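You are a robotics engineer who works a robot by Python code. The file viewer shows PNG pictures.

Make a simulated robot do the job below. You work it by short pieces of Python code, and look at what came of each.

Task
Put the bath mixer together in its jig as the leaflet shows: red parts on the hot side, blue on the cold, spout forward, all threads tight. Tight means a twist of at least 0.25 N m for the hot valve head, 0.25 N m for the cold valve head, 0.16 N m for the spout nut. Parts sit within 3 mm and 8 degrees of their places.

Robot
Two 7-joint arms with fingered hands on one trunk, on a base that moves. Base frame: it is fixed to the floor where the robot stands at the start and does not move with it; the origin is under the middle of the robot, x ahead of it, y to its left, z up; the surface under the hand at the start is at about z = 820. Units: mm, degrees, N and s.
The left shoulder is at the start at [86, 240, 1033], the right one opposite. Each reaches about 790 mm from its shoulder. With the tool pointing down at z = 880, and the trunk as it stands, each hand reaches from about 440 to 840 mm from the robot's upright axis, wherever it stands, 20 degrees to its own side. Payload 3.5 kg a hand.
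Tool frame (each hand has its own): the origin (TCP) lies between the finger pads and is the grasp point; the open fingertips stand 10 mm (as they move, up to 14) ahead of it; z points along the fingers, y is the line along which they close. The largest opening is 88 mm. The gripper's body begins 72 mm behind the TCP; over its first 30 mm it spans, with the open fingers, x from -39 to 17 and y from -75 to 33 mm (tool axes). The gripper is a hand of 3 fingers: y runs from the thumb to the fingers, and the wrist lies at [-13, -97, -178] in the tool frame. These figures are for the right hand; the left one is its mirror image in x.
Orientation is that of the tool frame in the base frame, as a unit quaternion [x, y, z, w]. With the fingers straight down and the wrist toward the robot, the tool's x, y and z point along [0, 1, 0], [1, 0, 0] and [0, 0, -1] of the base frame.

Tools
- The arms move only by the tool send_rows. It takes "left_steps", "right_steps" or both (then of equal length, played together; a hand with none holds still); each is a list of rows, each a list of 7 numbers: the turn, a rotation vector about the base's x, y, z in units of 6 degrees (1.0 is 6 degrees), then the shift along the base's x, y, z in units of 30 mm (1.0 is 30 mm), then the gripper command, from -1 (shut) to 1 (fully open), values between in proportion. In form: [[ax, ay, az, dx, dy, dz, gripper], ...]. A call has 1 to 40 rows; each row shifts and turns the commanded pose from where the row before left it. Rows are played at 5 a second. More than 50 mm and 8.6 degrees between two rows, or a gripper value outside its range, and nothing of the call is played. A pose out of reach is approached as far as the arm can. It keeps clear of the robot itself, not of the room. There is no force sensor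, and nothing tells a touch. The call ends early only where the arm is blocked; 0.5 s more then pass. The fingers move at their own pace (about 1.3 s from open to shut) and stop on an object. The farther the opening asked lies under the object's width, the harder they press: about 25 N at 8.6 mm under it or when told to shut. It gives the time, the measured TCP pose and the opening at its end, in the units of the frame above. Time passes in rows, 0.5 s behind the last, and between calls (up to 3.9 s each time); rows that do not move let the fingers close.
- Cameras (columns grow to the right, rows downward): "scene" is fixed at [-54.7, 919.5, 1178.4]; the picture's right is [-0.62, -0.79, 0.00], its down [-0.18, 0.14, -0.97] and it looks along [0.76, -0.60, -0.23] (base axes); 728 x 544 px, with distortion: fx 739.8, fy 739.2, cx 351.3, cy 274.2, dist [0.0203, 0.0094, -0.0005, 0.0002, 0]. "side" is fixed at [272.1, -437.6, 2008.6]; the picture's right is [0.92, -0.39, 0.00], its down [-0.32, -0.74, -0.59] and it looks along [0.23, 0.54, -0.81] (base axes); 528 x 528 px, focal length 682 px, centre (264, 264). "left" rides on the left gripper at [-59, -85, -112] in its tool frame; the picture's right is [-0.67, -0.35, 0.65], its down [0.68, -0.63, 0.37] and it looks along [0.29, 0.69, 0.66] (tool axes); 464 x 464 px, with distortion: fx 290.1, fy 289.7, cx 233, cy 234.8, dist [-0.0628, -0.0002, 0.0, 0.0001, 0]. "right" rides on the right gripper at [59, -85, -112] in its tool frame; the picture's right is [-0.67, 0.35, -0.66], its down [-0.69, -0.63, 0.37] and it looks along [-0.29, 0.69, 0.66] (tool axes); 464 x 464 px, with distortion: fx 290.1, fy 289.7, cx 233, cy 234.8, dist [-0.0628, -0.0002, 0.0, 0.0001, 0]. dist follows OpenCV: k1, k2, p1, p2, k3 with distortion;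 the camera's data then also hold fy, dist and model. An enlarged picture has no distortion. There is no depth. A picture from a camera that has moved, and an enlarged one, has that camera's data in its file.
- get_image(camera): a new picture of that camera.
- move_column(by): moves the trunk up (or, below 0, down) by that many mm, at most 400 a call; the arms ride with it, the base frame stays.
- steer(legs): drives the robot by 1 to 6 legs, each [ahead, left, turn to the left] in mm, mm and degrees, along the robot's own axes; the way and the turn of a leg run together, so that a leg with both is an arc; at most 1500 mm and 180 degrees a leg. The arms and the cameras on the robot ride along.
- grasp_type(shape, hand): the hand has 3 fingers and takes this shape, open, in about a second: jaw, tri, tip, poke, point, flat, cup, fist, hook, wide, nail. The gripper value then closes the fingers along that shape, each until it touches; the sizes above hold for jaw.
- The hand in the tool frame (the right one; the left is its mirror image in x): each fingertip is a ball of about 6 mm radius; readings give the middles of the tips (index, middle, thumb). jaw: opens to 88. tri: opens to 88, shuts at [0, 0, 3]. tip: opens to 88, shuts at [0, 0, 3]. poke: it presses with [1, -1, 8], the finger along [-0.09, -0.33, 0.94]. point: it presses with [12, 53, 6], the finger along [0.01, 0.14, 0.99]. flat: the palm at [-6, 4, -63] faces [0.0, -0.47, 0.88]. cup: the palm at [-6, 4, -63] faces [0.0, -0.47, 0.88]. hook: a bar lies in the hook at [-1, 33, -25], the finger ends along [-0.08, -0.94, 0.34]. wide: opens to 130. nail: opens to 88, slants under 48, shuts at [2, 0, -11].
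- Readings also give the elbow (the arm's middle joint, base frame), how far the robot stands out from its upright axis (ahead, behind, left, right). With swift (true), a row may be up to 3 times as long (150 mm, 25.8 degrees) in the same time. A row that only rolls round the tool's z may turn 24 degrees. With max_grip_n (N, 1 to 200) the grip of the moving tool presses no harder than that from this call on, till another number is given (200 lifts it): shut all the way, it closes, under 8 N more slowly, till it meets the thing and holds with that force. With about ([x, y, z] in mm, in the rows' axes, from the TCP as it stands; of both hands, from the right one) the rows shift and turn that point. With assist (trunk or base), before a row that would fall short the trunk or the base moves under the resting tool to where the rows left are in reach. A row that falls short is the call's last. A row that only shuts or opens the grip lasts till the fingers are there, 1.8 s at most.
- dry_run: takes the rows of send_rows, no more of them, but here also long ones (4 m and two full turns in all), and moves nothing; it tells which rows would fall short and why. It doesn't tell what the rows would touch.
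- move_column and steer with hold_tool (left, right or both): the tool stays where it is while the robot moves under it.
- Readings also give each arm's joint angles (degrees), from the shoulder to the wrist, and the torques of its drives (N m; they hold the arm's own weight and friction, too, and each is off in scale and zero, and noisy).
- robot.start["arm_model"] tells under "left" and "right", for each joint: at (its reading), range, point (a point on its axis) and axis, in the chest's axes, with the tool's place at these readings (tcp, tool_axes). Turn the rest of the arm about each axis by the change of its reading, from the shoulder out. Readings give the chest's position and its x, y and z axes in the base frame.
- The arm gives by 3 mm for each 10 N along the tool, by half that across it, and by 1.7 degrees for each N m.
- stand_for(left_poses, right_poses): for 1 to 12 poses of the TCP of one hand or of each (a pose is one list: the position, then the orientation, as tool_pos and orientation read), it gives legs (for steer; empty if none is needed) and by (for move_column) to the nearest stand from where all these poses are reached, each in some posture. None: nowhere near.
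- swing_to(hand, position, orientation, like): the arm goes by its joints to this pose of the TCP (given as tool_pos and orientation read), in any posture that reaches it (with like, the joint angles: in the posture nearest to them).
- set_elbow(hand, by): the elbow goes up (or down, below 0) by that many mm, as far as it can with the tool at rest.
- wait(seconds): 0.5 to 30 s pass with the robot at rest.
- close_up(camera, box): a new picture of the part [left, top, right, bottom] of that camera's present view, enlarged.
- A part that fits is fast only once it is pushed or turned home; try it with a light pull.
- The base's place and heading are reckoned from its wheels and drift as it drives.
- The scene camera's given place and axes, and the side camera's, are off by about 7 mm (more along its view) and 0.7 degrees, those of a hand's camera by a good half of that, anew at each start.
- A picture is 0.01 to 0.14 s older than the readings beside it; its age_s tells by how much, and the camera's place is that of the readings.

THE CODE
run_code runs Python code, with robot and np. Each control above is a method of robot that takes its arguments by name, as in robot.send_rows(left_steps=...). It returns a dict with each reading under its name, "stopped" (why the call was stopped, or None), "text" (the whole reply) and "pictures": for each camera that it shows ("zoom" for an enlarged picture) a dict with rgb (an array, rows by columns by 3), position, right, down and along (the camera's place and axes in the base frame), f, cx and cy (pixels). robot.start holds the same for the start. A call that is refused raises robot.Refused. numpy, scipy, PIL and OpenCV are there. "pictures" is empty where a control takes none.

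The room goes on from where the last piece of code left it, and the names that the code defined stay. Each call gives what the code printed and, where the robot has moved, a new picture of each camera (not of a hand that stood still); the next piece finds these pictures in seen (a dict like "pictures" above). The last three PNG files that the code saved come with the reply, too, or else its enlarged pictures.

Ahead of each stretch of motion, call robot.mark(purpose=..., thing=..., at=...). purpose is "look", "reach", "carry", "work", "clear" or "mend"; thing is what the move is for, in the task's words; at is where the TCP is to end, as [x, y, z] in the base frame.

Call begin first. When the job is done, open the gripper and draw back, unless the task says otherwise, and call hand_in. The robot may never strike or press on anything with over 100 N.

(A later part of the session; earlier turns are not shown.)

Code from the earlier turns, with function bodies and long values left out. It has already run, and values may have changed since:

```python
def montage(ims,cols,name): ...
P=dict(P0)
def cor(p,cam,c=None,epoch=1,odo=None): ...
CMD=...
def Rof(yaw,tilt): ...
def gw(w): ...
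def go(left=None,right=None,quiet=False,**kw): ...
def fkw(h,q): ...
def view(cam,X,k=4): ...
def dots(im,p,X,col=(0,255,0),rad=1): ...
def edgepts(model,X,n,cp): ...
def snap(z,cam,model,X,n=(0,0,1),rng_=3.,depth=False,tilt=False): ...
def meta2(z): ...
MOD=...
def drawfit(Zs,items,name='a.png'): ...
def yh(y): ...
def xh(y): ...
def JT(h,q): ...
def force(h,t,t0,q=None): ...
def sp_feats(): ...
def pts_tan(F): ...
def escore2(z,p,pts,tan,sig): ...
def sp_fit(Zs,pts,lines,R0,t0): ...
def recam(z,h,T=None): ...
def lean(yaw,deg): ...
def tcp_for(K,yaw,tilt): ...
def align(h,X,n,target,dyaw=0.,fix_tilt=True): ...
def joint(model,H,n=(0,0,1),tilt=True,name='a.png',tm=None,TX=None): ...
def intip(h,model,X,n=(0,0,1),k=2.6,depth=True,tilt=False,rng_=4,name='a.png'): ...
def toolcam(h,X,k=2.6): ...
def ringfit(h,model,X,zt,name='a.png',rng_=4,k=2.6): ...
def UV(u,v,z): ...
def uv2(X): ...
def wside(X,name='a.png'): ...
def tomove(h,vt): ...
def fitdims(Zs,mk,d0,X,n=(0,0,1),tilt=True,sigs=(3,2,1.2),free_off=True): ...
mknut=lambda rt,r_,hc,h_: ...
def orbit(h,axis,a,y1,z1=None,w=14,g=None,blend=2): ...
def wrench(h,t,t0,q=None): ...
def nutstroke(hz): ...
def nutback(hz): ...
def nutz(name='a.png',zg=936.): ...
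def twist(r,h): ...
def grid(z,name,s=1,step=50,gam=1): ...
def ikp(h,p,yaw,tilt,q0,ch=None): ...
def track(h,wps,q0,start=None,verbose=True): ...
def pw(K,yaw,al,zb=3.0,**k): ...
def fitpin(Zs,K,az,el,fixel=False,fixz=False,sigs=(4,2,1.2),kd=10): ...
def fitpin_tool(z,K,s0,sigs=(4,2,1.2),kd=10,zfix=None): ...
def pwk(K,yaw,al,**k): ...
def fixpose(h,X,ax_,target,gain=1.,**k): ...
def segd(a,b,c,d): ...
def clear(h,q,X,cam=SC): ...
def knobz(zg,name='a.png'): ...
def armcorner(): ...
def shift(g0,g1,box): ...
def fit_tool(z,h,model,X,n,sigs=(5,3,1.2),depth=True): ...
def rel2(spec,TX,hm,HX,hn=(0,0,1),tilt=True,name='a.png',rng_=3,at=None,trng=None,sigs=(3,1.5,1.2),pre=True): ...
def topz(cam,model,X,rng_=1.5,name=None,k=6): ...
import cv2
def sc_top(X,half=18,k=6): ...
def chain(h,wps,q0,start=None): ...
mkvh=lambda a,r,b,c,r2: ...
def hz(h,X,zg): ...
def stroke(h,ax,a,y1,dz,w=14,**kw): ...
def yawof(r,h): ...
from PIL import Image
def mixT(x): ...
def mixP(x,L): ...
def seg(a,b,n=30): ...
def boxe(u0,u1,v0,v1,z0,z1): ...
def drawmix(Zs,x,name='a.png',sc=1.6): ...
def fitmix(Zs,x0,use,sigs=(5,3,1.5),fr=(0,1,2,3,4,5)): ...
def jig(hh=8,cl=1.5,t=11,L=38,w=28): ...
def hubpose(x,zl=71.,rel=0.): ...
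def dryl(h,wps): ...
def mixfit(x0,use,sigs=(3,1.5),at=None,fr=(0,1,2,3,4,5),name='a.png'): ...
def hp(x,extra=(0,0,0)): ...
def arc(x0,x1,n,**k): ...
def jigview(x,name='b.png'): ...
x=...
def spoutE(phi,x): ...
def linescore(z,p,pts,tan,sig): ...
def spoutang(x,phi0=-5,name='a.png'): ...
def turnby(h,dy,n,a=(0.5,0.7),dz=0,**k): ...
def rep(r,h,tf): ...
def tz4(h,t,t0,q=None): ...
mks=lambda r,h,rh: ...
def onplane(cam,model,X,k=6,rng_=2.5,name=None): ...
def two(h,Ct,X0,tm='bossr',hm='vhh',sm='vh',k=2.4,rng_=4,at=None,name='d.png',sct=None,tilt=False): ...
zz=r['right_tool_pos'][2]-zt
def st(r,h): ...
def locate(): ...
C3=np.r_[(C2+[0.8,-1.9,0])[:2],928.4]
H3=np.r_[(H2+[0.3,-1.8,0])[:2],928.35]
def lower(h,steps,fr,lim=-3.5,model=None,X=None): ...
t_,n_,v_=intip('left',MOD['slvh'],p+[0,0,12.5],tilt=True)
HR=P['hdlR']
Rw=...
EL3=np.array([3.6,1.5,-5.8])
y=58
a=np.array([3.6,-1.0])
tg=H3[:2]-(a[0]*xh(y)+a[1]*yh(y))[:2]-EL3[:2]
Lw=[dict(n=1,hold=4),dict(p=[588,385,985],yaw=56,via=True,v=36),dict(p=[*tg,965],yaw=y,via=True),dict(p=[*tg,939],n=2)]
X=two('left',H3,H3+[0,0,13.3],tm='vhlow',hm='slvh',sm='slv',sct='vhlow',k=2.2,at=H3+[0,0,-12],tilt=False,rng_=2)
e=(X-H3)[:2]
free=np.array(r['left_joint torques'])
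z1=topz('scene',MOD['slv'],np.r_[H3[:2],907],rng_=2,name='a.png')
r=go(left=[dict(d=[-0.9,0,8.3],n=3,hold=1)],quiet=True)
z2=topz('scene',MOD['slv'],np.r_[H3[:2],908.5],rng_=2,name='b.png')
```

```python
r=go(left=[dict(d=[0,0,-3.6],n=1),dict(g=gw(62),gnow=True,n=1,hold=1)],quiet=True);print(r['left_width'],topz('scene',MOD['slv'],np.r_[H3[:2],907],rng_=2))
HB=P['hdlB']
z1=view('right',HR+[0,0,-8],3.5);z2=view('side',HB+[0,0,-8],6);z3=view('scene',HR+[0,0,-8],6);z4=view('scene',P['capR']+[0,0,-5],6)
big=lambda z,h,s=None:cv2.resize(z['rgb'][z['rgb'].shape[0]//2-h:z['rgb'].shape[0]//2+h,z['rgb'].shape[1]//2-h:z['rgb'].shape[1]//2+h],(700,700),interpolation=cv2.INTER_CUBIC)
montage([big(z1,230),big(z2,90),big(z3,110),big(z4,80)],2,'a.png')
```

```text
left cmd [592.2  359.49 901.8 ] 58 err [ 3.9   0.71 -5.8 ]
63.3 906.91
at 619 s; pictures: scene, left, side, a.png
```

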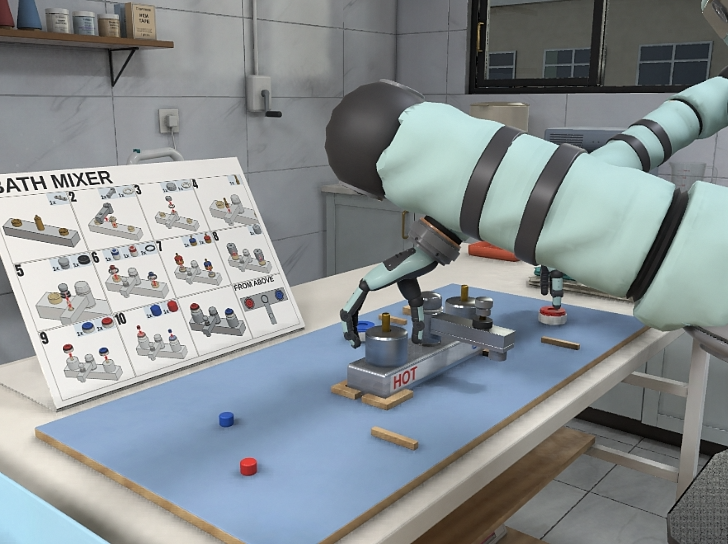

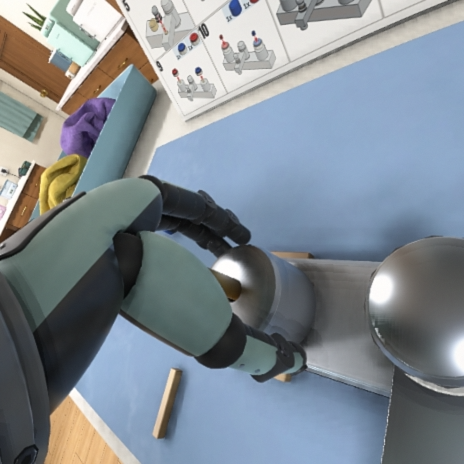

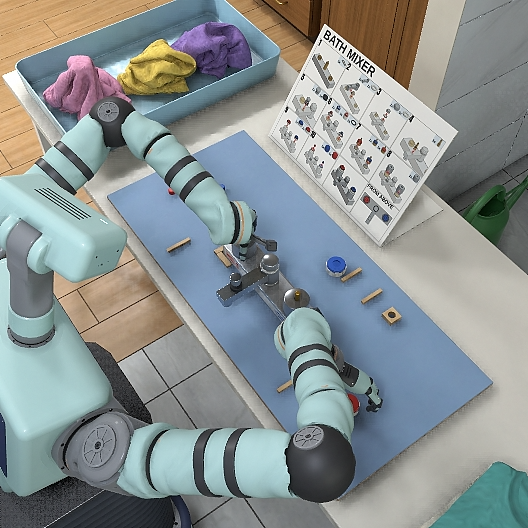

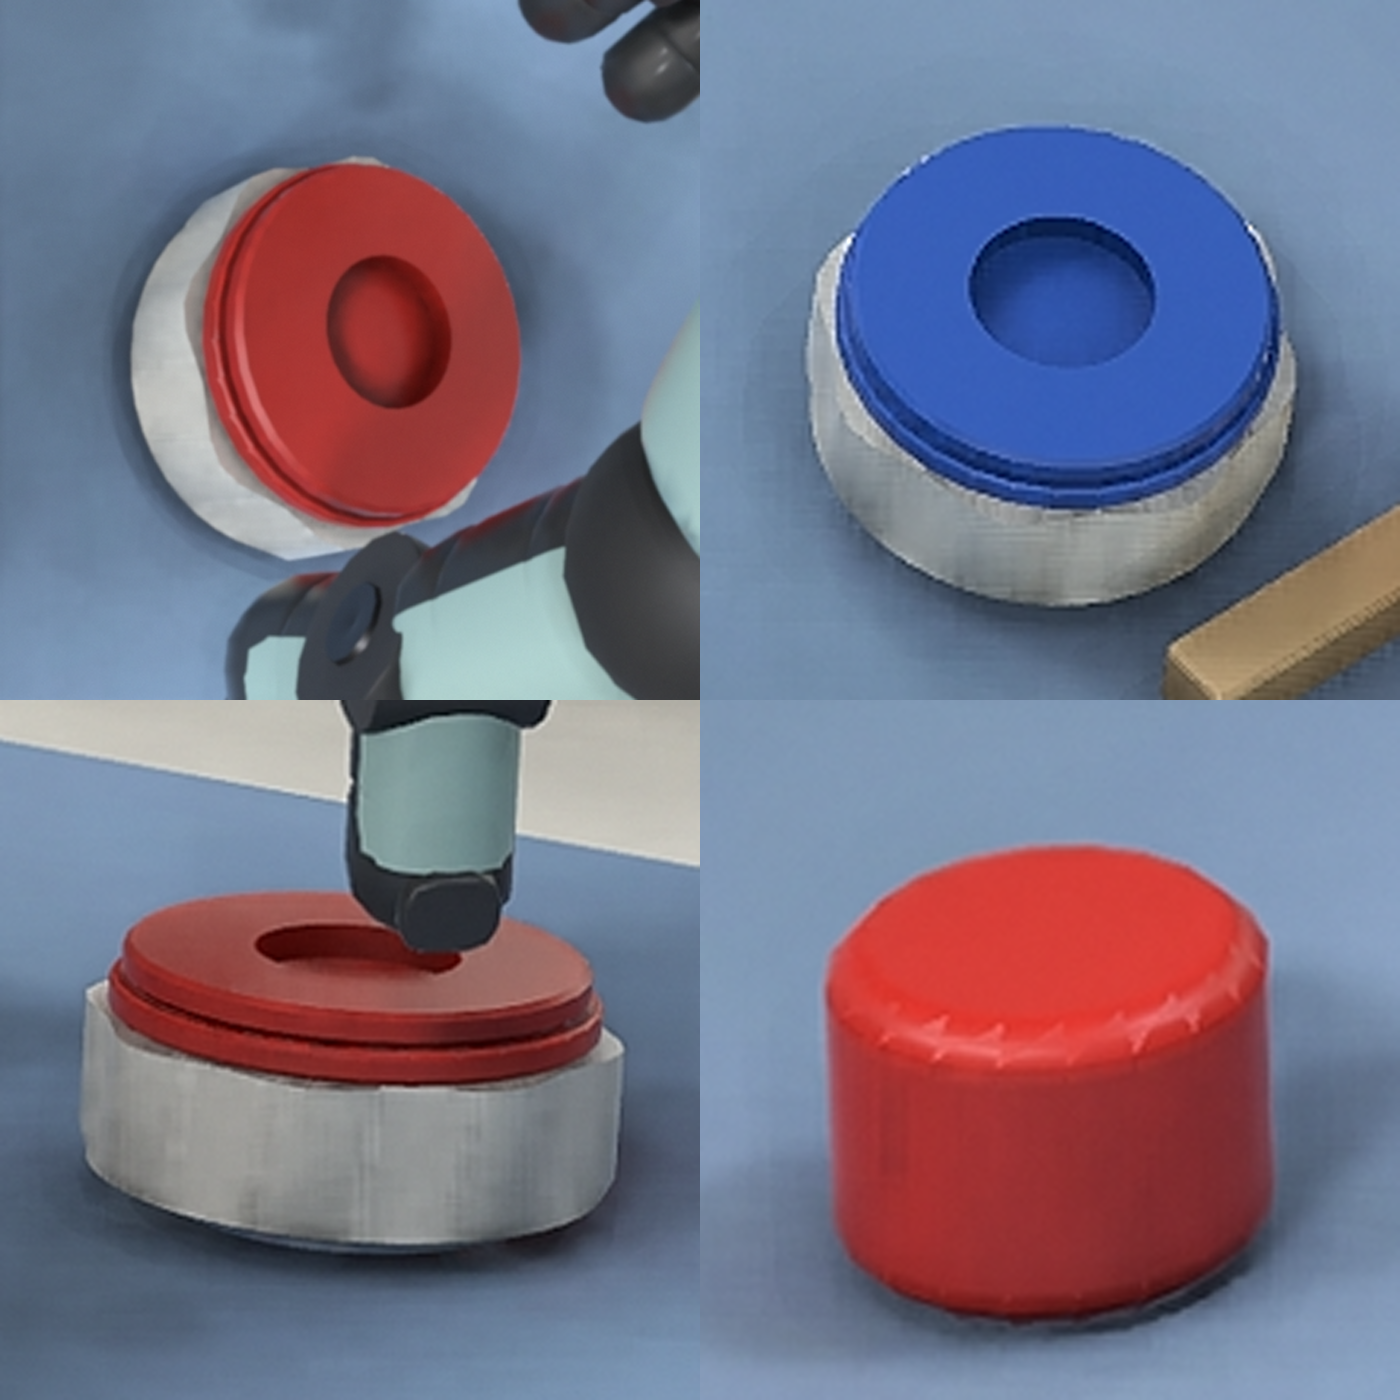

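```python
mkh=lambda rr,dd,r1,r2,h2,r3,h3:[('c',0,rr,'all'),('c',-dd,rr,'far'),('c',-0.2,r1,'far'),('c',-2.6,r1+.2,'near'),('c',-h2,r2,'near'),('c',-h3,r3,'near'),('s',-7,-17,r3)]
Zs={'scene':view('scene',HR+[0,0,-8],6),'right':recam(view('right',HR+[0,0,-8],3.2),'right')}
Y,n,d=fitdims(Zs,mkh,[8.3,3,19.4,20.4,5.5,21.8,18],HR,tilt=False);print(Y.round(2),d.round(2));drawfit(Zs,[(mkh(*d),Y,n)],'a.png')
Zs={'side':view('side',HB+[0,0,-8],6)}
MOD['hdl']=mkh(*d)
Yb=onplane('side',MOD['hdl'],HB,name='b.png');print(Yb)
print(intip('right',MOD['hdl'],Y,name='c.png'),r['right_tool_pos'])
mkc=lambda r,h:[('c',0,r-1.3,'all'),('s',-2,-h+1.5,r),('c',-h,r-.5,'near'),('c',-1.3,r,'near')]
for k in('capR','capB'):
    Zs={'scene':view('scene',P[k]+[0,0,-5],6),'side':view('side',P[k]+[0,0,-5],6)}
    Yc,n,dc=fitdims(Zs,mkc,[8,11.3],P[k],tilt=False);print(k,Yc.round(2),dc.round(2))
```

```text
[635.87 -23.66 855.35] [ 8.24  2.67 19.12 19.46  5.8  21.37 18.39]
[758.68 263.54 855.64]
(array([-0.79, -0.17, 20.36]), array([-0., -0., -1.]), array([-0.37,  0.49,  0.79])) [636.6, -23.3, 875.7]
capR [511.19 603.46 845.51] [ 7.95 12.07]
capB [618.98 567.53 845.36] [ 7.89 12.58]
at 619 s; pictures: a.png, b.png, c.png
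```

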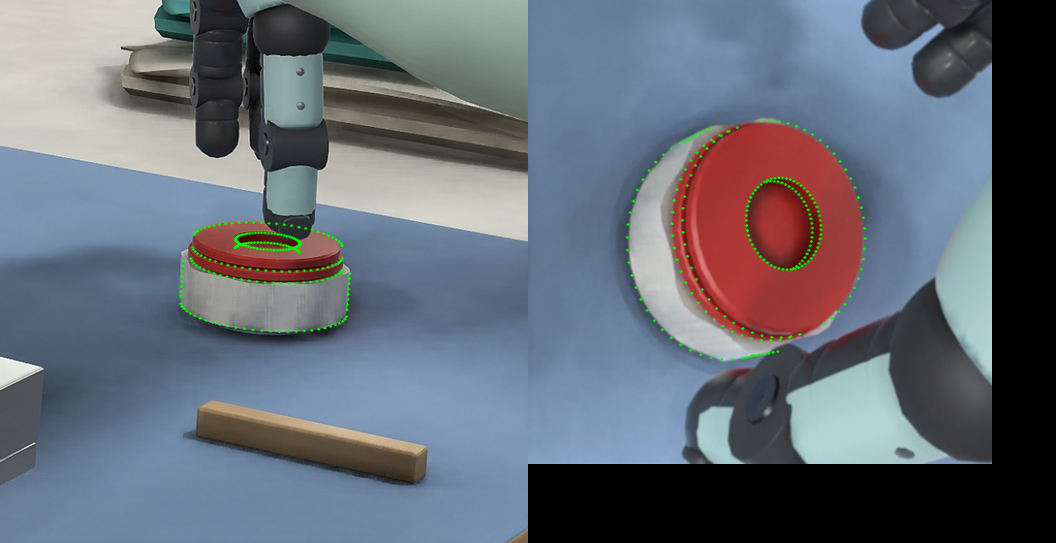

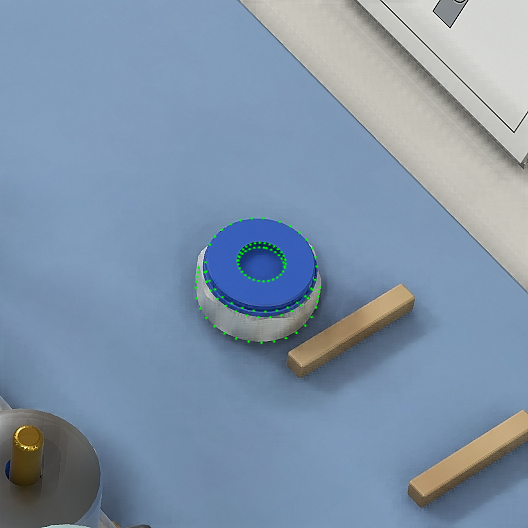

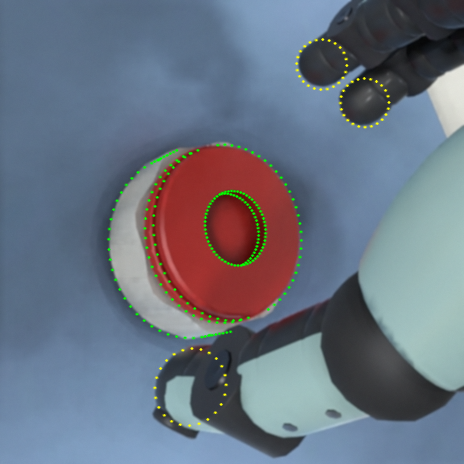

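```python
qL=r['left_joint angles'];qR=r['right_joint angles']
MOD['cap']=mkc(8,11.7);P['capR']=np.array([511.4,603.3,845.3]);P['capB']=np.array([618.9,567.5,845.3])
qh,ok=chain('right',[dict(p=[630,0,940]),dict(p=[612,270,985],yaw=25),dict(p=[*H3[:2],945],yaw=45)],qR);ptsR=fkw('right',qh)[2];camR=np.r_[H3[:2],945]+Rof(45,np.zeros(3)).apply([59,-85,-112]);print(ok,ptsR[5].round(),camR.round())
for p,y in [((520,540,1010),40),((500,520,1010),45),((500,560,1020),45),((480,540,1000),40),((540,560,1030),50),((510,590,1000),45),((510,600,1040),45)]:
    q,ok=chain('left',[dict(p=[560,500,950],yaw=50),dict(p=[511,603,850],yaw=42),dict(p=p,yaw=y)],qL);pts=fkw('left',q)[2];cam=np.array(p)+Rof(y,np.zeros(3)).apply([-59,-85,-112])
    print(p,y,ok,q.round(),'clear',round(clear('left',q,H3+[0,0,30])),round(clear('left',q,C3+[0,0,30])),'elbow',pts[3].round(),'wrist',pts[5].round(),'cam',cam.round(),'gaps',np.linalg.norm(cam-camR).round(),np.linalg.norm(cam-ptsR[5]).round(),np.linalg.norm(pts[5]-camR).round())
```

```text
True [ 533.  286. 1123.] [ 491.  345. 1057.]
(520, 540, 1010) 40 True [ 115.   88.  -75.  122.  114. -113.  123.] clear 68 43 elbow [ 229.  683. 1157.] wrist [ 438.  487. 1188.] cam [ 493.  440. 1122.] gaps 115.0 160.0 201.0
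(500, 520, 1010) 45 True [ 119.   87.  -77.  127.  121. -120.  137.] clear 76 51 elbow [ 235.  677. 1165.] wrist [ 423.  460. 1188.] cam [ 482.  418. 1122.] gaps 98.0 142.0 187.0
(500, 560, 1020) 45 True [ 116.   92.  -75.  124.  118. -117.  127.] clear 68 45 elbow [ 208.  688. 1159.] wrist [ 423.  500. 1198.] cam [ 482.  458. 1132.] gaps 136.0 180.0 221.0
(480, 540, 1000) 40 True [ 114.   95.  -74.  131.  116. -112.  126.] clear 62 40 elbow [ 197.  692. 1155.] wrist [ 398.  487. 1178.] cam [ 453.  440. 1112.] gaps 116.0 174.0 209.0
(540, 560, 1030) 50 True [ 119.   84.  -78.  114.  119. -121.  131.] clear 78 50 elbow [ 247.  673. 1165.] wrist [ 468.  494. 1208.] cam [ 531.  457. 1142.] gaps 146.0 172.0 213.0
(510, 590, 1000) 45 True [ 111.   95.  -75.  121.  111. -110.  119.] clear 55 34 elbow [ 198.  694. 1148.] wrist [ 433.  530. 1178.] cam [ 492.  488. 1112.] gaps 153.0 207.0 229.0
(510, 600, 1040) 45 True [ 115.   95.  -73.  116.  117. -115.  116.] clear 64 42 elbow [ 196.  691. 1157.] wrist [ 433.  540. 1218.] cam [ 492.  498. 1152.] gaps 180.0 218.0 260.0
at 619 s; pictures: none, as the robot has not moved
```

```python
robot.mark(purpose='reach',thing='red handle and red cap',at=[636,-23,847])
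CR=P['capR'];y=42;a=np.array([0.,0.3]);EL3=np.array([3.6,1.3,-6.2]);tg=CR[:2]-(a[0]*xh(y)+a[1]*yh(y))[:2]-EL3[:2]
Lw=[dict(d=[0,0,46],n=2,via=True),dict(p=[578,400,958],yaw=55,via=True,g=gw(50)),dict(p=[515,585,925],yaw=44,via=True,g=gw(32)),dict(p=[*tg,895],yaw=y,via=True),dict(p=[*tg,866],v=16)]
dryl('left',Lw)
Rw=[dict(n=1,hold=3),dict(d=tomove('right',[-0.5,-1.0,0])+[0,0,-28.5],n=2,g=gw(55)),dict(g=-1,gnow=True,n=1,hold=3)]
r=go(left=Lw,right=Rw,max_grip_n=12)
print(intip('right',MOD['hdl'],HR,tilt=True,name='b.png'))
t_,n_,v_=intip('left',MOD['cap'],CR,k=3.5,depth=False);zz=r['left_tool_pos'][2]-CR[2];print(t_,zz,t_+v_*(zz-t_[2])/v_[2]);print(intip('left',MOD['cap'],CR,k=3.5,name=None))
```

```text
12 every row is in reach
t 622.2 stopped None
left [510.0, 601.9, 859.6] yaw 41.6 tilt [-0.21  0.09] w 32.9 tri tips [[-7.1, 22.1, 4.0], [7.6, 21.5, 2.8], [-0.6, -23.4, 1.9]]
   q [90.8, 93.9, -79.1, 126.7, 83.0, -88.8, 118.9] tq [9.07, 3.32, 3.8, -0.82, -0.5, -0.05, -0.03] elb [197.2, 708.3, 1106.9]
right [636.4, -22.3, 846.7] yaw -45.1 tilt [0. 0.] w 33.7 tri tips [[6.8, 21.2, 3.5], [-7.0, 22.1, 2.8], [0.3, -25.6, 2.7]]
   q [128.0, 74.2, -122.5, 123.2, -139.9, 96.1, -76.4] tq [10.9, -0.34, 4.66, -0.86, -0.25, -0.11, 0.19] elb [465.2, -190.8, 1178.1]
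    left cmd [507.58 601.8  866.  ] 42 err [ 2.42  0.1  -6.4 ]
    right cmd [636.43 -21.68 849.5 ] -45 err [-0.03 -0.62 -2.8 ]
Traceback (most recent call last):
  File "code289", line 7, in <module>
    print(intip('right',MOD['hdl'],HR,tilt=True,name='b.png'))
          ~~~~~^^^^^^^^^^^^^^^^^^^^^^^^^^^^^^^^^^^^^^^^^^^^^^
  File "code94", line 9, in intip
    p,R=toolT(h);z=dict(view(h,X,k));z['position']=p+R@MG[h][0];z['right'],z['down'],z['along']=MG[h][1]@R.T
                        ~~~~^^^^^^^
  File "code25", line 6, in view
    b=robot.get_image(camera=cam)['pictures'][cam];return zoom_at(cam,proj(cor(b,cam),X)[0],k)
                                                                           ~~~^^^^^^^
  File "code19", line 9, in cor
    R=camR(p); q=dict(p)
TypeError: 'numpy.ndarray' object is not callable
at 622 s; pictures: scene, right, left, side
```

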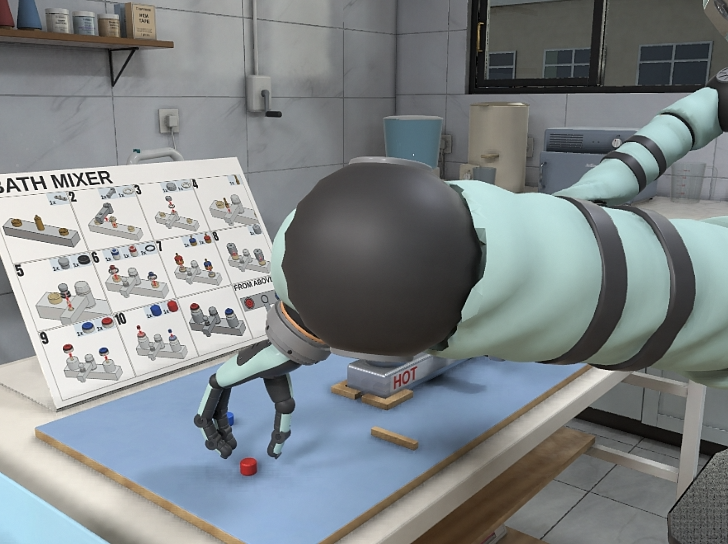

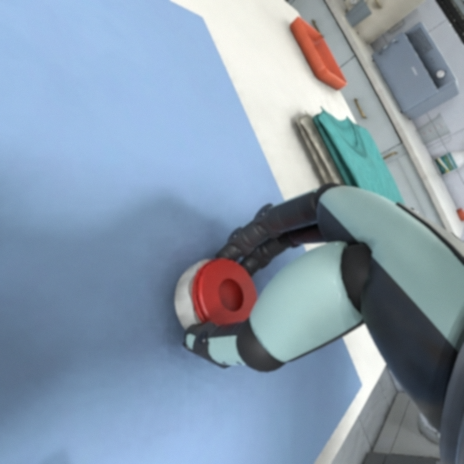

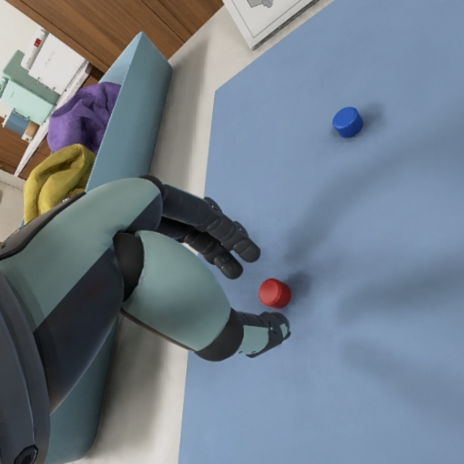

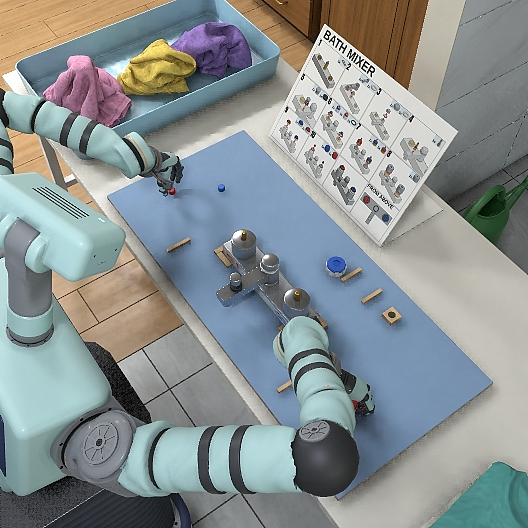

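```python
import linecache,re,ast
src=None
for k_,v_ in list(linecache.cache.items()):
    if k_.startswith('code') and len(v_)>2:
        s_=''.join(v_[2])
        if 'def camR(' in s_ and k_!='code290':
            try:
                for nd in ast.parse(s_).body:
                    if isinstance(nd,ast.FunctionDef) and nd.name=='camR': src=ast.get_source_segment(s_,nd);print(k_,src)
            except Exception as e: print(e)
exec(src)
print(intip('right',MOD['hdl'],HR,tilt=True,name='b.png'))
t_,n_,v_=intip('left',MOD['cap'],CR,k=3.5,depth=False);zz=r['left_tool_pos'][2]-CR[2];print(t_,zz,t_+v_*(zz-t_[2])/v_[2]);print(intip('left',MOD['cap'],CR,k=3.5,name=None))
```

```text
code8 def camR(p): 
    R=np.array([p['right'],p['down'],p['along']],float)
    U,_,Vt=np.linalg.svd(R); return U@Vt
(array([-0.53, -2.15, -7.86]), array([ 0.01,  0.01, -1.  ]), array([-0.42,  0.56,  0.71]))
[-1.    2.46 14.46] 14.300000000000068 [-1.07  2.35 14.3 ]
(array([-0.62,  3.02, 15.37]), array([ 0., -0., -1.]), array([0.34, 0.52, 0.79]))
at 622 s; pictures: b.png, a.png
```

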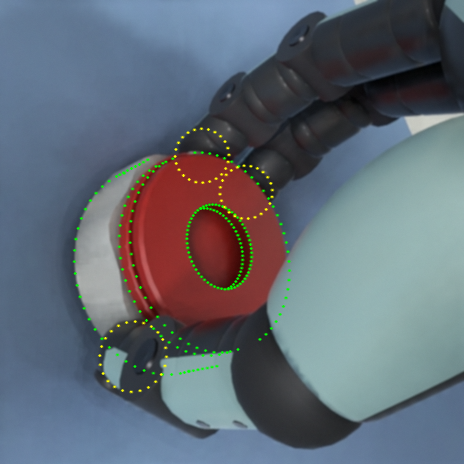

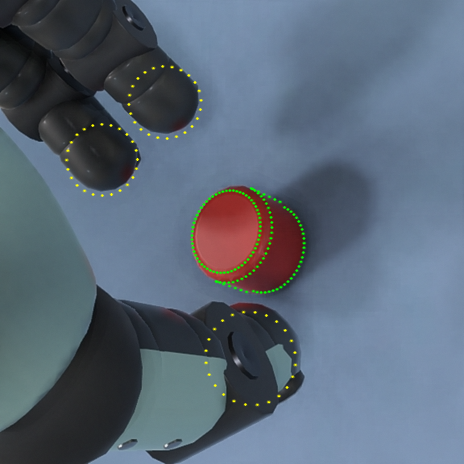

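```python
MOD['slvst']=[('c',0,3.9,'all'),('s',-2,-19,5),('c',-21.4,5.9,'near'),('c',-22.2,24,'far'),('c',-24.8,25.6,'near'),('c',-59,25.4,'near')]
MOD['stem']=[('c',0,3.9,'all'),('c',-1.1,5,'near'),('s',-2,-19,5)]
print('side: hot',(onplane('side',MOD['stem'],H3)-H3).round(2),'cold',(onplane('side',MOD['stem'],C3)-C3).round(2),spoutang(x,0,name='c.png'))
r=go(left=[dict(d=tomove('left',[-0.9,1.7,0])+[0,0,-14.5],n=2,g=gw(23)),dict(g=-1,gnow=True,n=1,hold=5)],quiet=True,max_grip_n=4.5);print(r['left_width'],r['left_fingertips'])
print(intip('left',MOD['cap'],CR,k=3.5,tilt=True))
Image.fromarray(view('scene',CR,6)['rgb']).save('b.png')
```

```text
side: hot [-0.1   0.32  0.  ] cold [0.37 0.04 0.  ] [ 0.81 -0.03  0.7 ]
    left cmd [509.44 602.27 851.5 ] 42 err [ 3.16  0.73 -6.8 ]
9.8 [[-8.6, 9.8, 3.2], [7.4, 9.8, 2.3], [0.0, -11.5, 1.8]]
(array([-0.05,  0.22, -0.13]), array([ 0.02,  0.04, -1.  ]), array([0.38, 0.54, 0.75]))
at 626 s; pictures: scene, left, side, c.png, a.png, b.png
```

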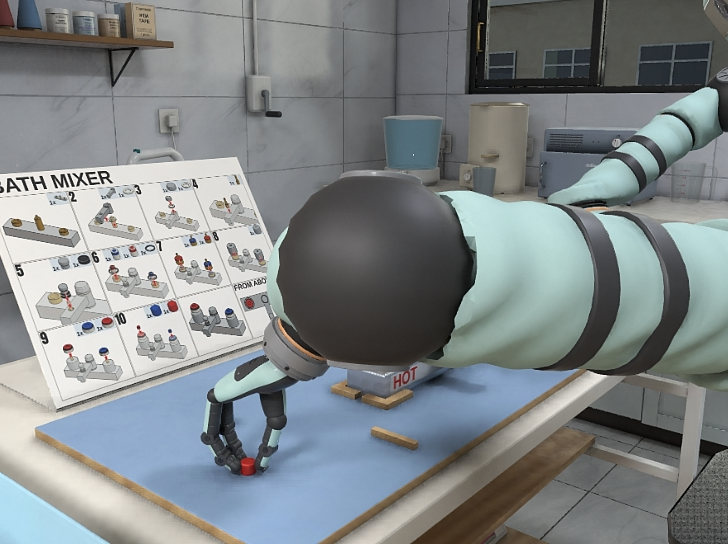

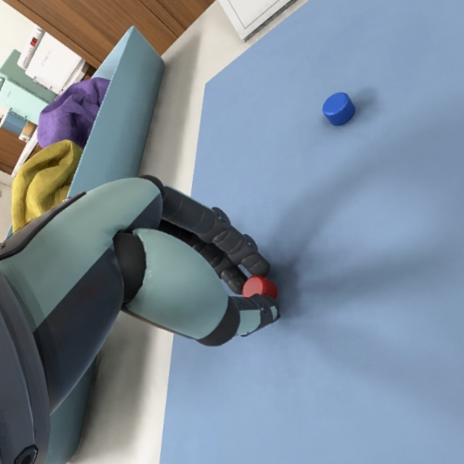

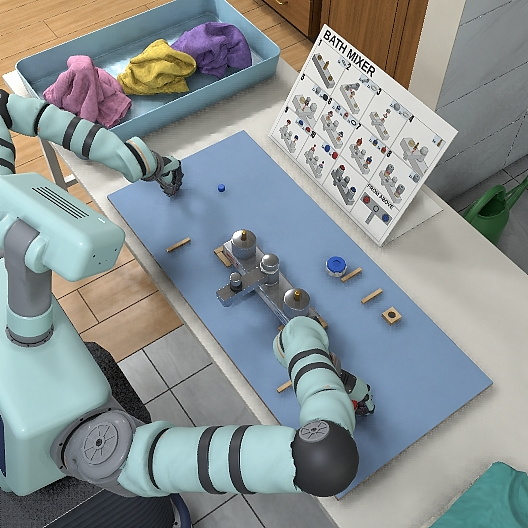

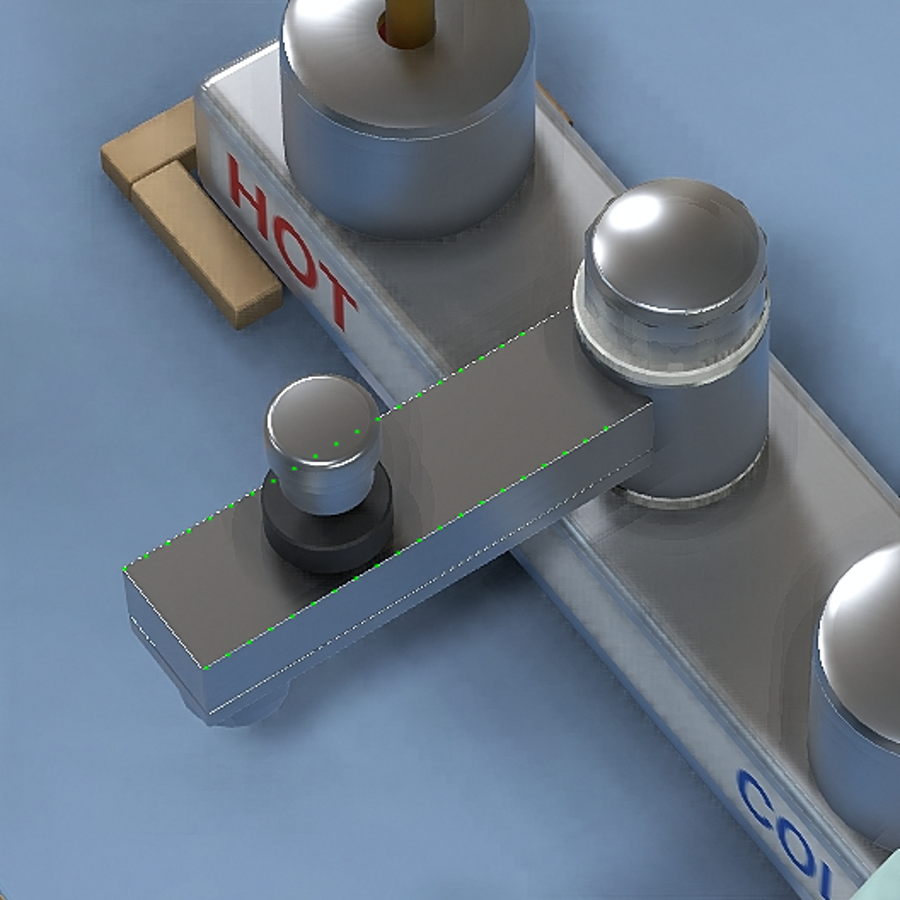

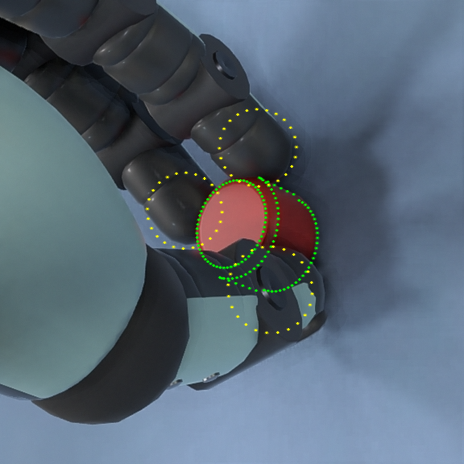

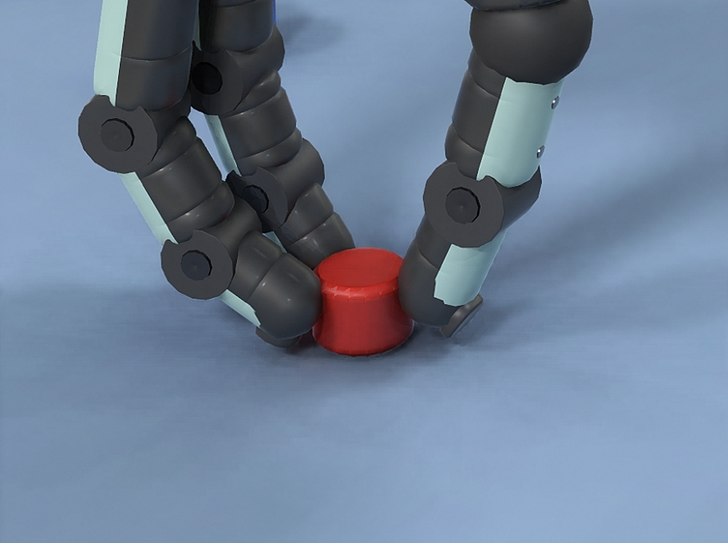

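```python
robot.mark(purpose='carry',thing='red handle',at=[593,364,930])
ER2=np.array([-1.3,-1.0,-2.4]);y=42;a=np.array([-0.5,-2.0]);tg=H3[:2]-(a[0]*xh(y)+a[1]*yh(y))[:2]-ER2[:2]
Lw=[dict(d=[0,0,16],n=2,via=True),dict(p=[515,595,920],via=True,v=30),dict(p=[540,560,1036],yaw=50,v=30)]
Rw=[dict(d=[0,0,35],n=2,via=True),dict(p=[630,40,965],yaw=-30,via=True),dict(p=[610,280,985],yaw=30,via=True),dict(p=[tg[0]+2,tg[1]-8,975],yaw=y,via=True),dict(p=[*tg,950],n=2)]
r=go(left=Lw,right=Rw);freeR=np.array(r['right_joint torques'])
MOD['hdlh']=[('c',0,8.25,'all'),('c',-2.7,8.25,'far'),('c',-2.6,19.3,'near'),('c',-0.2,19.1,'far'),('c',-18.4,21.4,'near'),('s',-7,-17,21.4)]
MOD['slvt']=[('c',-22.2,24,'near'),('c',-24.8,25.6,'near'),('s',-26,-57,25.6),('c',-59,25.4,'near')]
X=two('right',H3,H3+[0,0,27],tm='slvt',hm='hdlh',sm='hdl',sct='slvst',k=2.2,at=H3+[0,0,5],tilt=True,rng_=3)
```

```text
t 629.9 stopped None
left [541.6, 561.7, 1028.7] yaw 49.6 tilt [ 0.07 -0.15] w 9.8 tri tips [[-6.1, 10.0, 3.4], [7.4, 9.8, 2.3], [0.0, -11.5, 1.8]]
   q [116.4, 84.2, -74.6, 113.6, 119.3, -122.5, 131.5] tq [11.05, 0.76, 3.83, -2.8, -0.57, -0.13, 0.01] elb [246.2, 675.5, 1161.5]
right [594.0, 366.1, 948.4] yaw 41.9 tilt [ 0.06 -0.15] w 33.4 tri tips [[7.9, 22.7, 4.6], [-7.1, 21.8, 2.9], [0.2, -24.7, 2.1]]
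   q [129.8, 35.5, -94.6, 93.3, -114.8, 64.0, -133.6] tq [14.23, 3.87, 5.82, -1.79, -0.21, -0.43, 0.24] elb [504.2, 9.5, 1188.8]
    left cmd [ 540.  560. 1036.] 50 err [ 1.6  1.7 -7.3]
    right cmd [594.78 365.98 950.  ] 42 err [-0.78  0.12 -1.6 ]
oh [ 0.48 -0.93  0.31] os [-0.11 -0.15  0.05] held-target [ 0.4   2.14 27.59] res [-0.03 -0.07  0.06  0.05] tilts [0.3 0.4] [-0.   1.5]
at 630 s; pictures: scene, right, left, side, d.png
```

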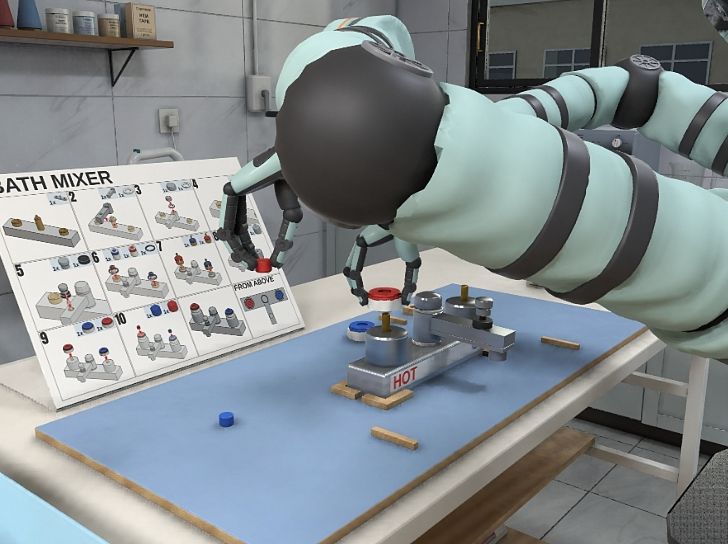

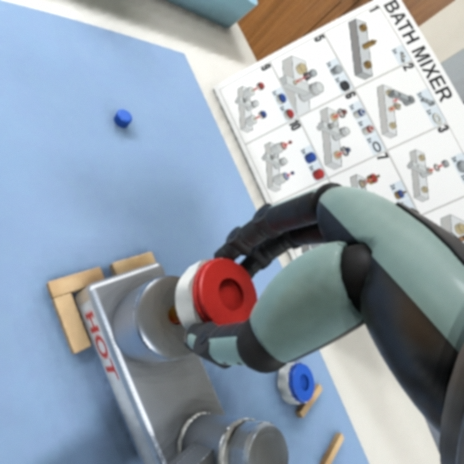

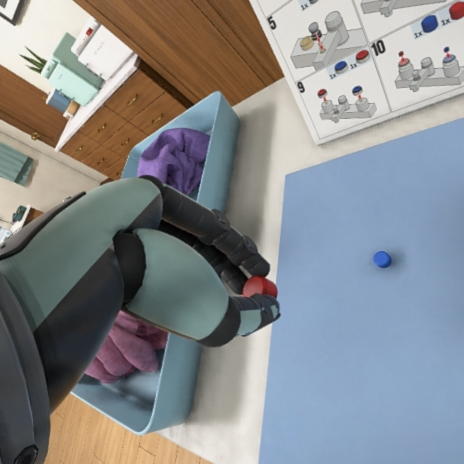

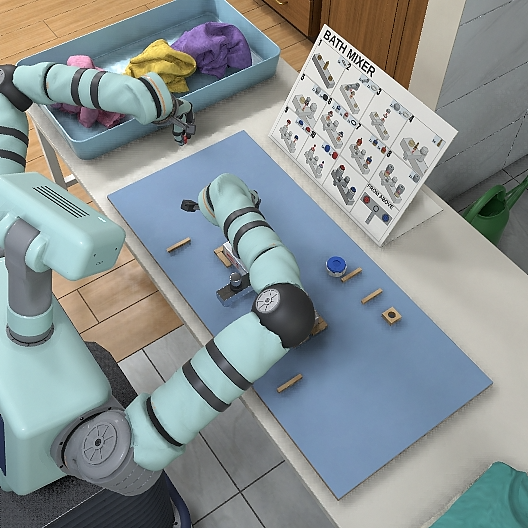

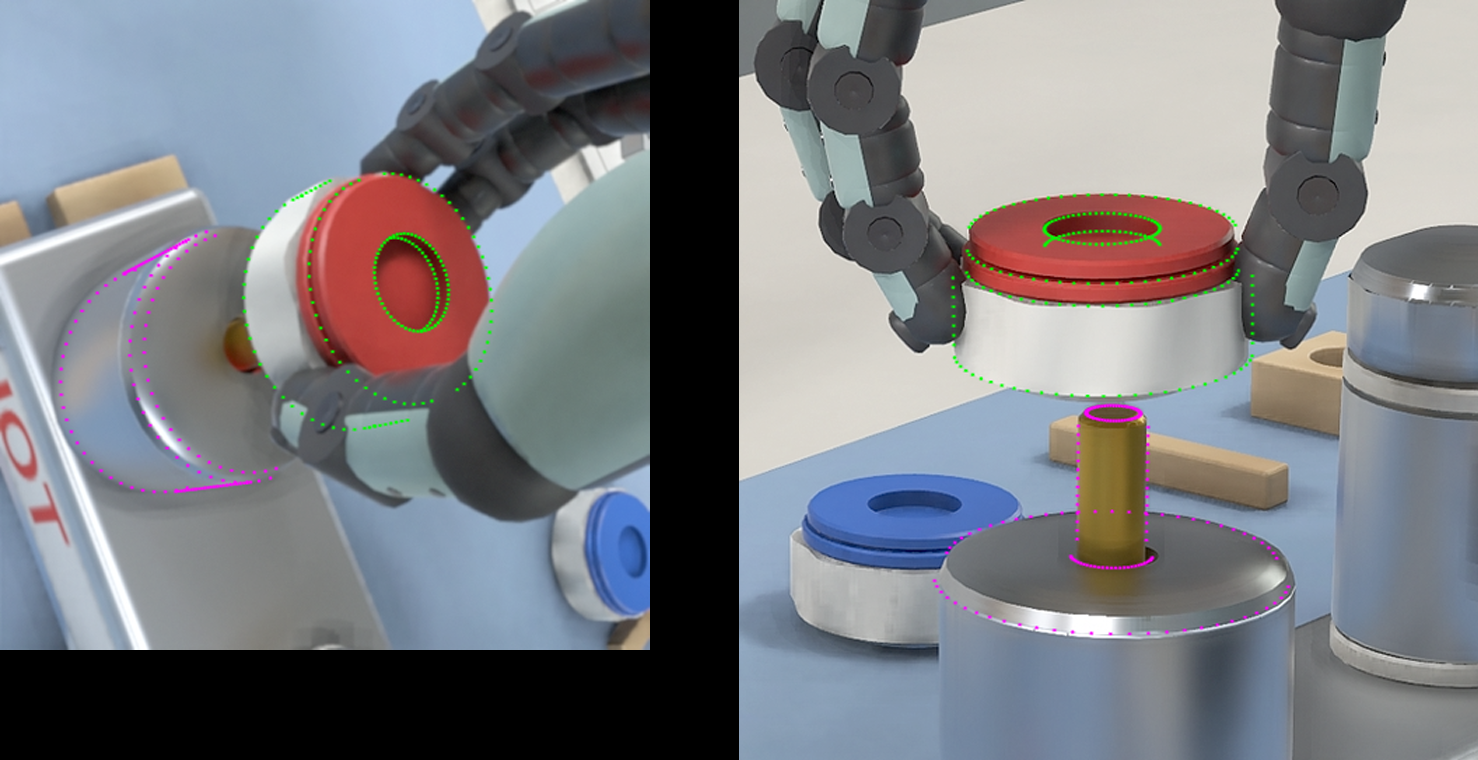

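```python
MOD['stemb']=[('c',-21.4,5,'near'),('s',-15,-21,5)]
zs=view('scene',H3,6);st_=snap(zs,'scene',MOD['stem'],H3,rng_=1.5)[0]-H3;sl_=snap(zs,'scene',MOD['slv'],H3-[0,0,21.4],rng_=1.5)[0]-H3+[0,0,21.4];print('scene stem',st_.round(2),'sleeve',sl_.round(2))
zh=recam(view('right',H3+[0,0,-15],5),'right');Ysb=snap(zh,'right',MOD['stemb'],H3+[1,-.7,0],rng_=1.5)[0];print('hand stem',(Ysb-H3).round(2))
pc=cor(meta2(zh),'right');im=(255*(zh['rgb']/255.)**.7).astype(np.uint8);dots(im,pc,edgepts(MOD['stemb'],Ysb,(0,0,1),pc['position'])[0],rad=.6);Image.fromarray(im).resize((900,900),Image.BICUBIC).save('a.png')
MOD['slvoff']=None
def two(h,Ct,X0,tm='bossr',hm='vhh',sm='vh',k=2.4,rng_=4,at=None,name='d.png',sct=None,tilt=False,toff=(0,0,0),srng=1.5):
    at=Ct+[0,0,18] if at is None else at;toff=np.array(toff,float)
    zh=recam(view(h,at,k),h);zs=view('scene',at,6)
    oh=snap(zh,h,MOD[tm],Ct+toff,rng_=2.5)[0]-Ct-toff if tm else np.zeros(3);os_=snap(zs,'scene',MOD[sct],Ct,rng_=srng)[0]-Ct if sct else np.zeros(3)
    Yh,nh,(e1,e2,v)=snap(zh,h,MOD[hm],X0+oh,rng_=rng_,tilt=tilt);Ys,ns,(f1,f2,vs)=snap(zs,'scene',MOD[sm],X0+os_,rng_=rng_,tilt=tilt)
    A=np.array([e1,e2,f1,f2]);b=np.array([(Yh-oh)@e1,(Yh-oh)@e2,(Ys-os_)@f1,(Ys-os_)@f2]);X=np.linalg.lstsq(A,b,rcond=None)[0]
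    ims=[]
    for c,z,m,Y,n,o,t in((h,zh,hm,Yh,nh,oh+toff,tm),('scene',zs,sm,Ys,ns,os_,sct)):
        pc=cor(meta2(z),c);im=(255*(z['rgb']/255.)**.75).astype(np.uint8);dots(im,pc,edgepts(MOD[m],Y,n,pc['position'])[0],rad=.6)
        if t: dots(im,pc,edgepts(MOD[t],Ct+o,(0,0,1),pc['position'])[0],(255,0,255),.6)
        ims.append(cv2.resize(im[:,100:628] if c=='scene' else im,None,fx=1.4,fy=1.4,interpolation=cv2.INTER_CUBIC))
    montage(ims,2,name);print('oh',oh.round(2),'os',os_.round(2),'held-target',(X-Ct).round(2),'res',(A@X-b).round(2),'tilts',np.degrees(nh[:2]).round(1),np.degrees(ns[:2]).round(1));return X
MOD['slvt']=[('c',-24.8,25.6,'near'),('s',-26,-57,25.6),('c',-59,25.4,'near')]
X=two('right',H3,H3+[0,2,27.5],tm='slvt',hm='hdlh',sm='hdl',sct='stem',k=2.2,at=H3+[0,0,5],tilt=True,rng_=2,toff=(-.8,-.2,0))
```

```text
scene stem [-0.06 -0.14  0.15] sleeve [-0.82 -0.93 -0.02]
hand stem [ 0.39  0.04 -0.43]
oh [-0.2  -0.68 -0.18] os [-0.04 -0.12  0.16] held-target [ 1.21  1.7  27.5 ] res [ 0.13  0.28 -0.24 -0.2 ] tilts [0.4 0.4] [0.  1.5]
at 630 s; pictures: a.png, d.png
```

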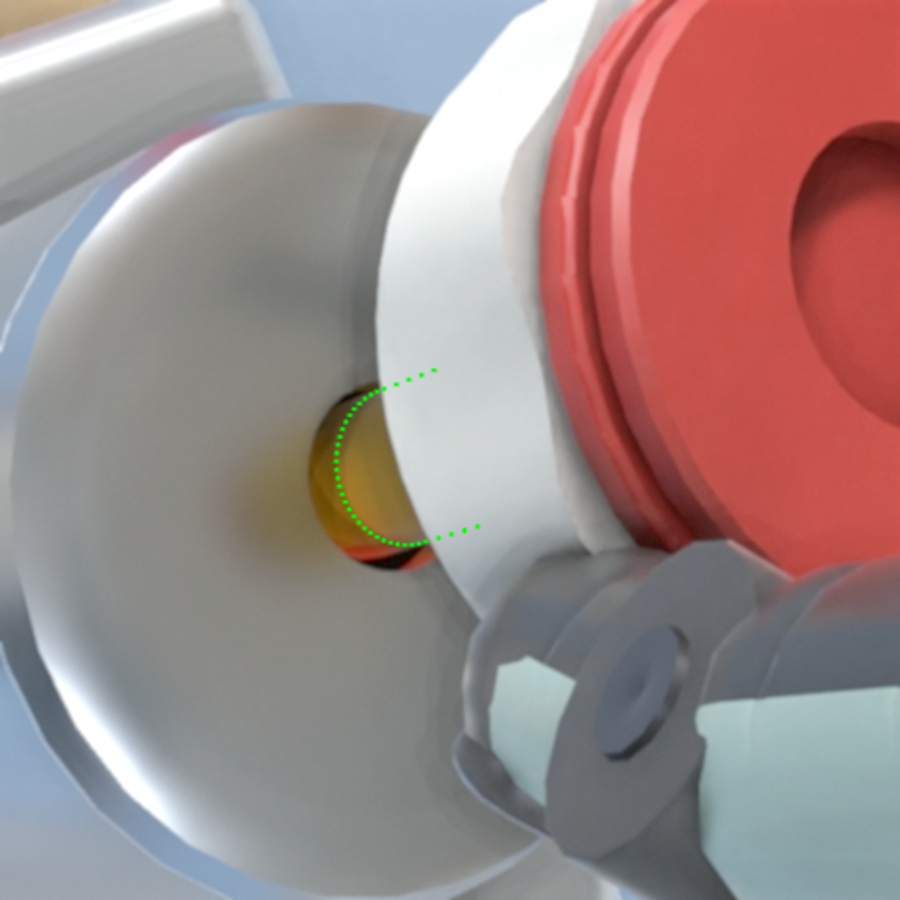

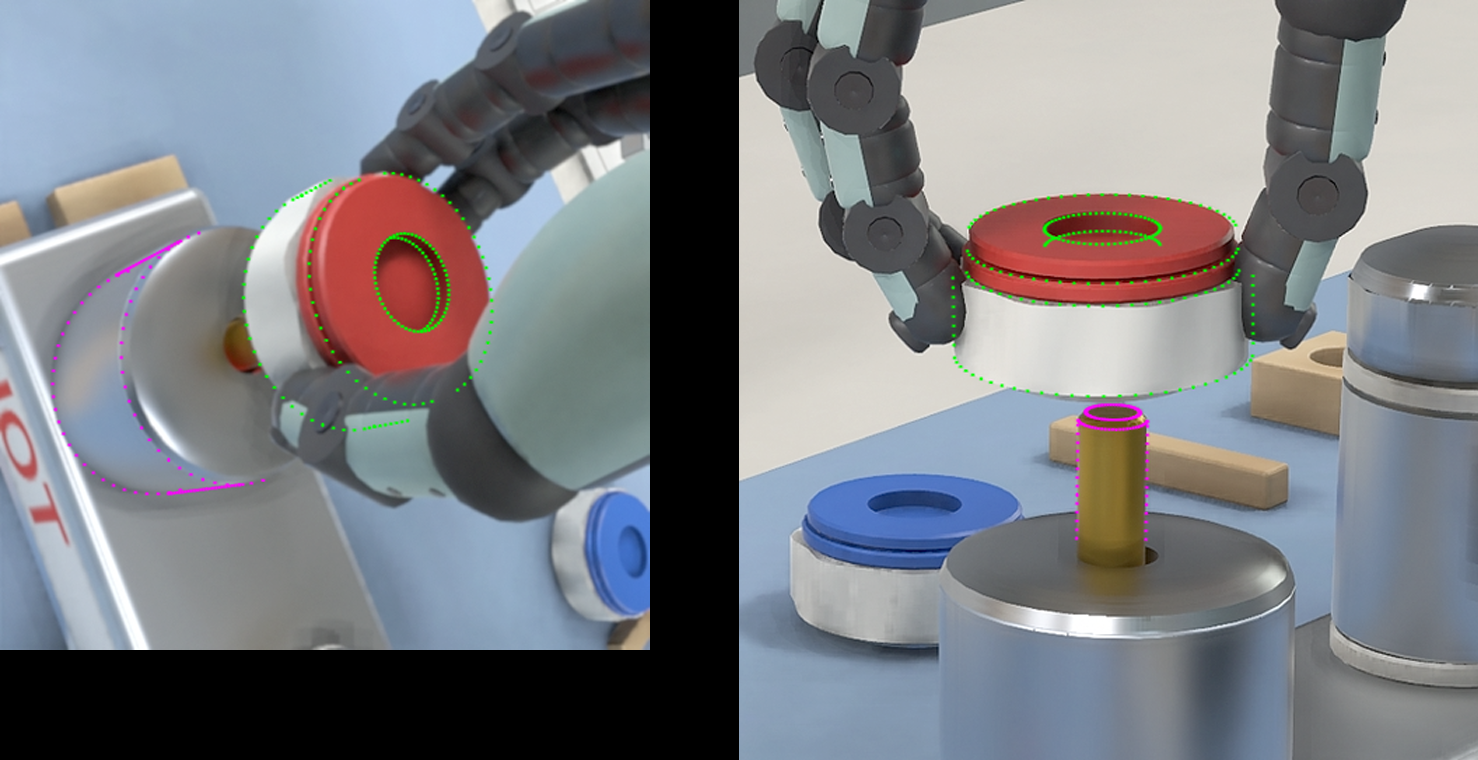

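```python
r=go(right=[dict(d=[-0.7,-0.95,-3.3],n=1,hold=1)],quiet=True);freeR=np.array(r['right_joint torques'])
X=two('right',H3,H3+[0,0,24.2],tm='slvt',hm='hdlh',sm='hdl',sct='stem',k=2.2,at=H3+[0,0,5],tilt=True,rng_=2,toff=(-.7,-.85,0))
zh=recam(view('right',H3+[0,0,-15],5),'right');Ysb=snap(zh,'right',MOD['stemb'],H3,rng_=1.5)[0];print('hand stem',(Ysb-H3).round(2))
```

```text
right cmd [594.08 365.03 946.7 ] 42 err [ 0.12 -0.83 -1.8 ]
oh [-0.14  0.11 -0.1 ] os [-0.11 -0.08 -0.09] held-target [ 1.21 -0.52 23.67] res [ 0.05  0.11 -0.09 -0.08] tilts [0.3 0.8] [0.1 1.6]
hand stem [-1.18 -0.33 -0.93]
at 631 s; pictures: scene, right, side, d.png
```

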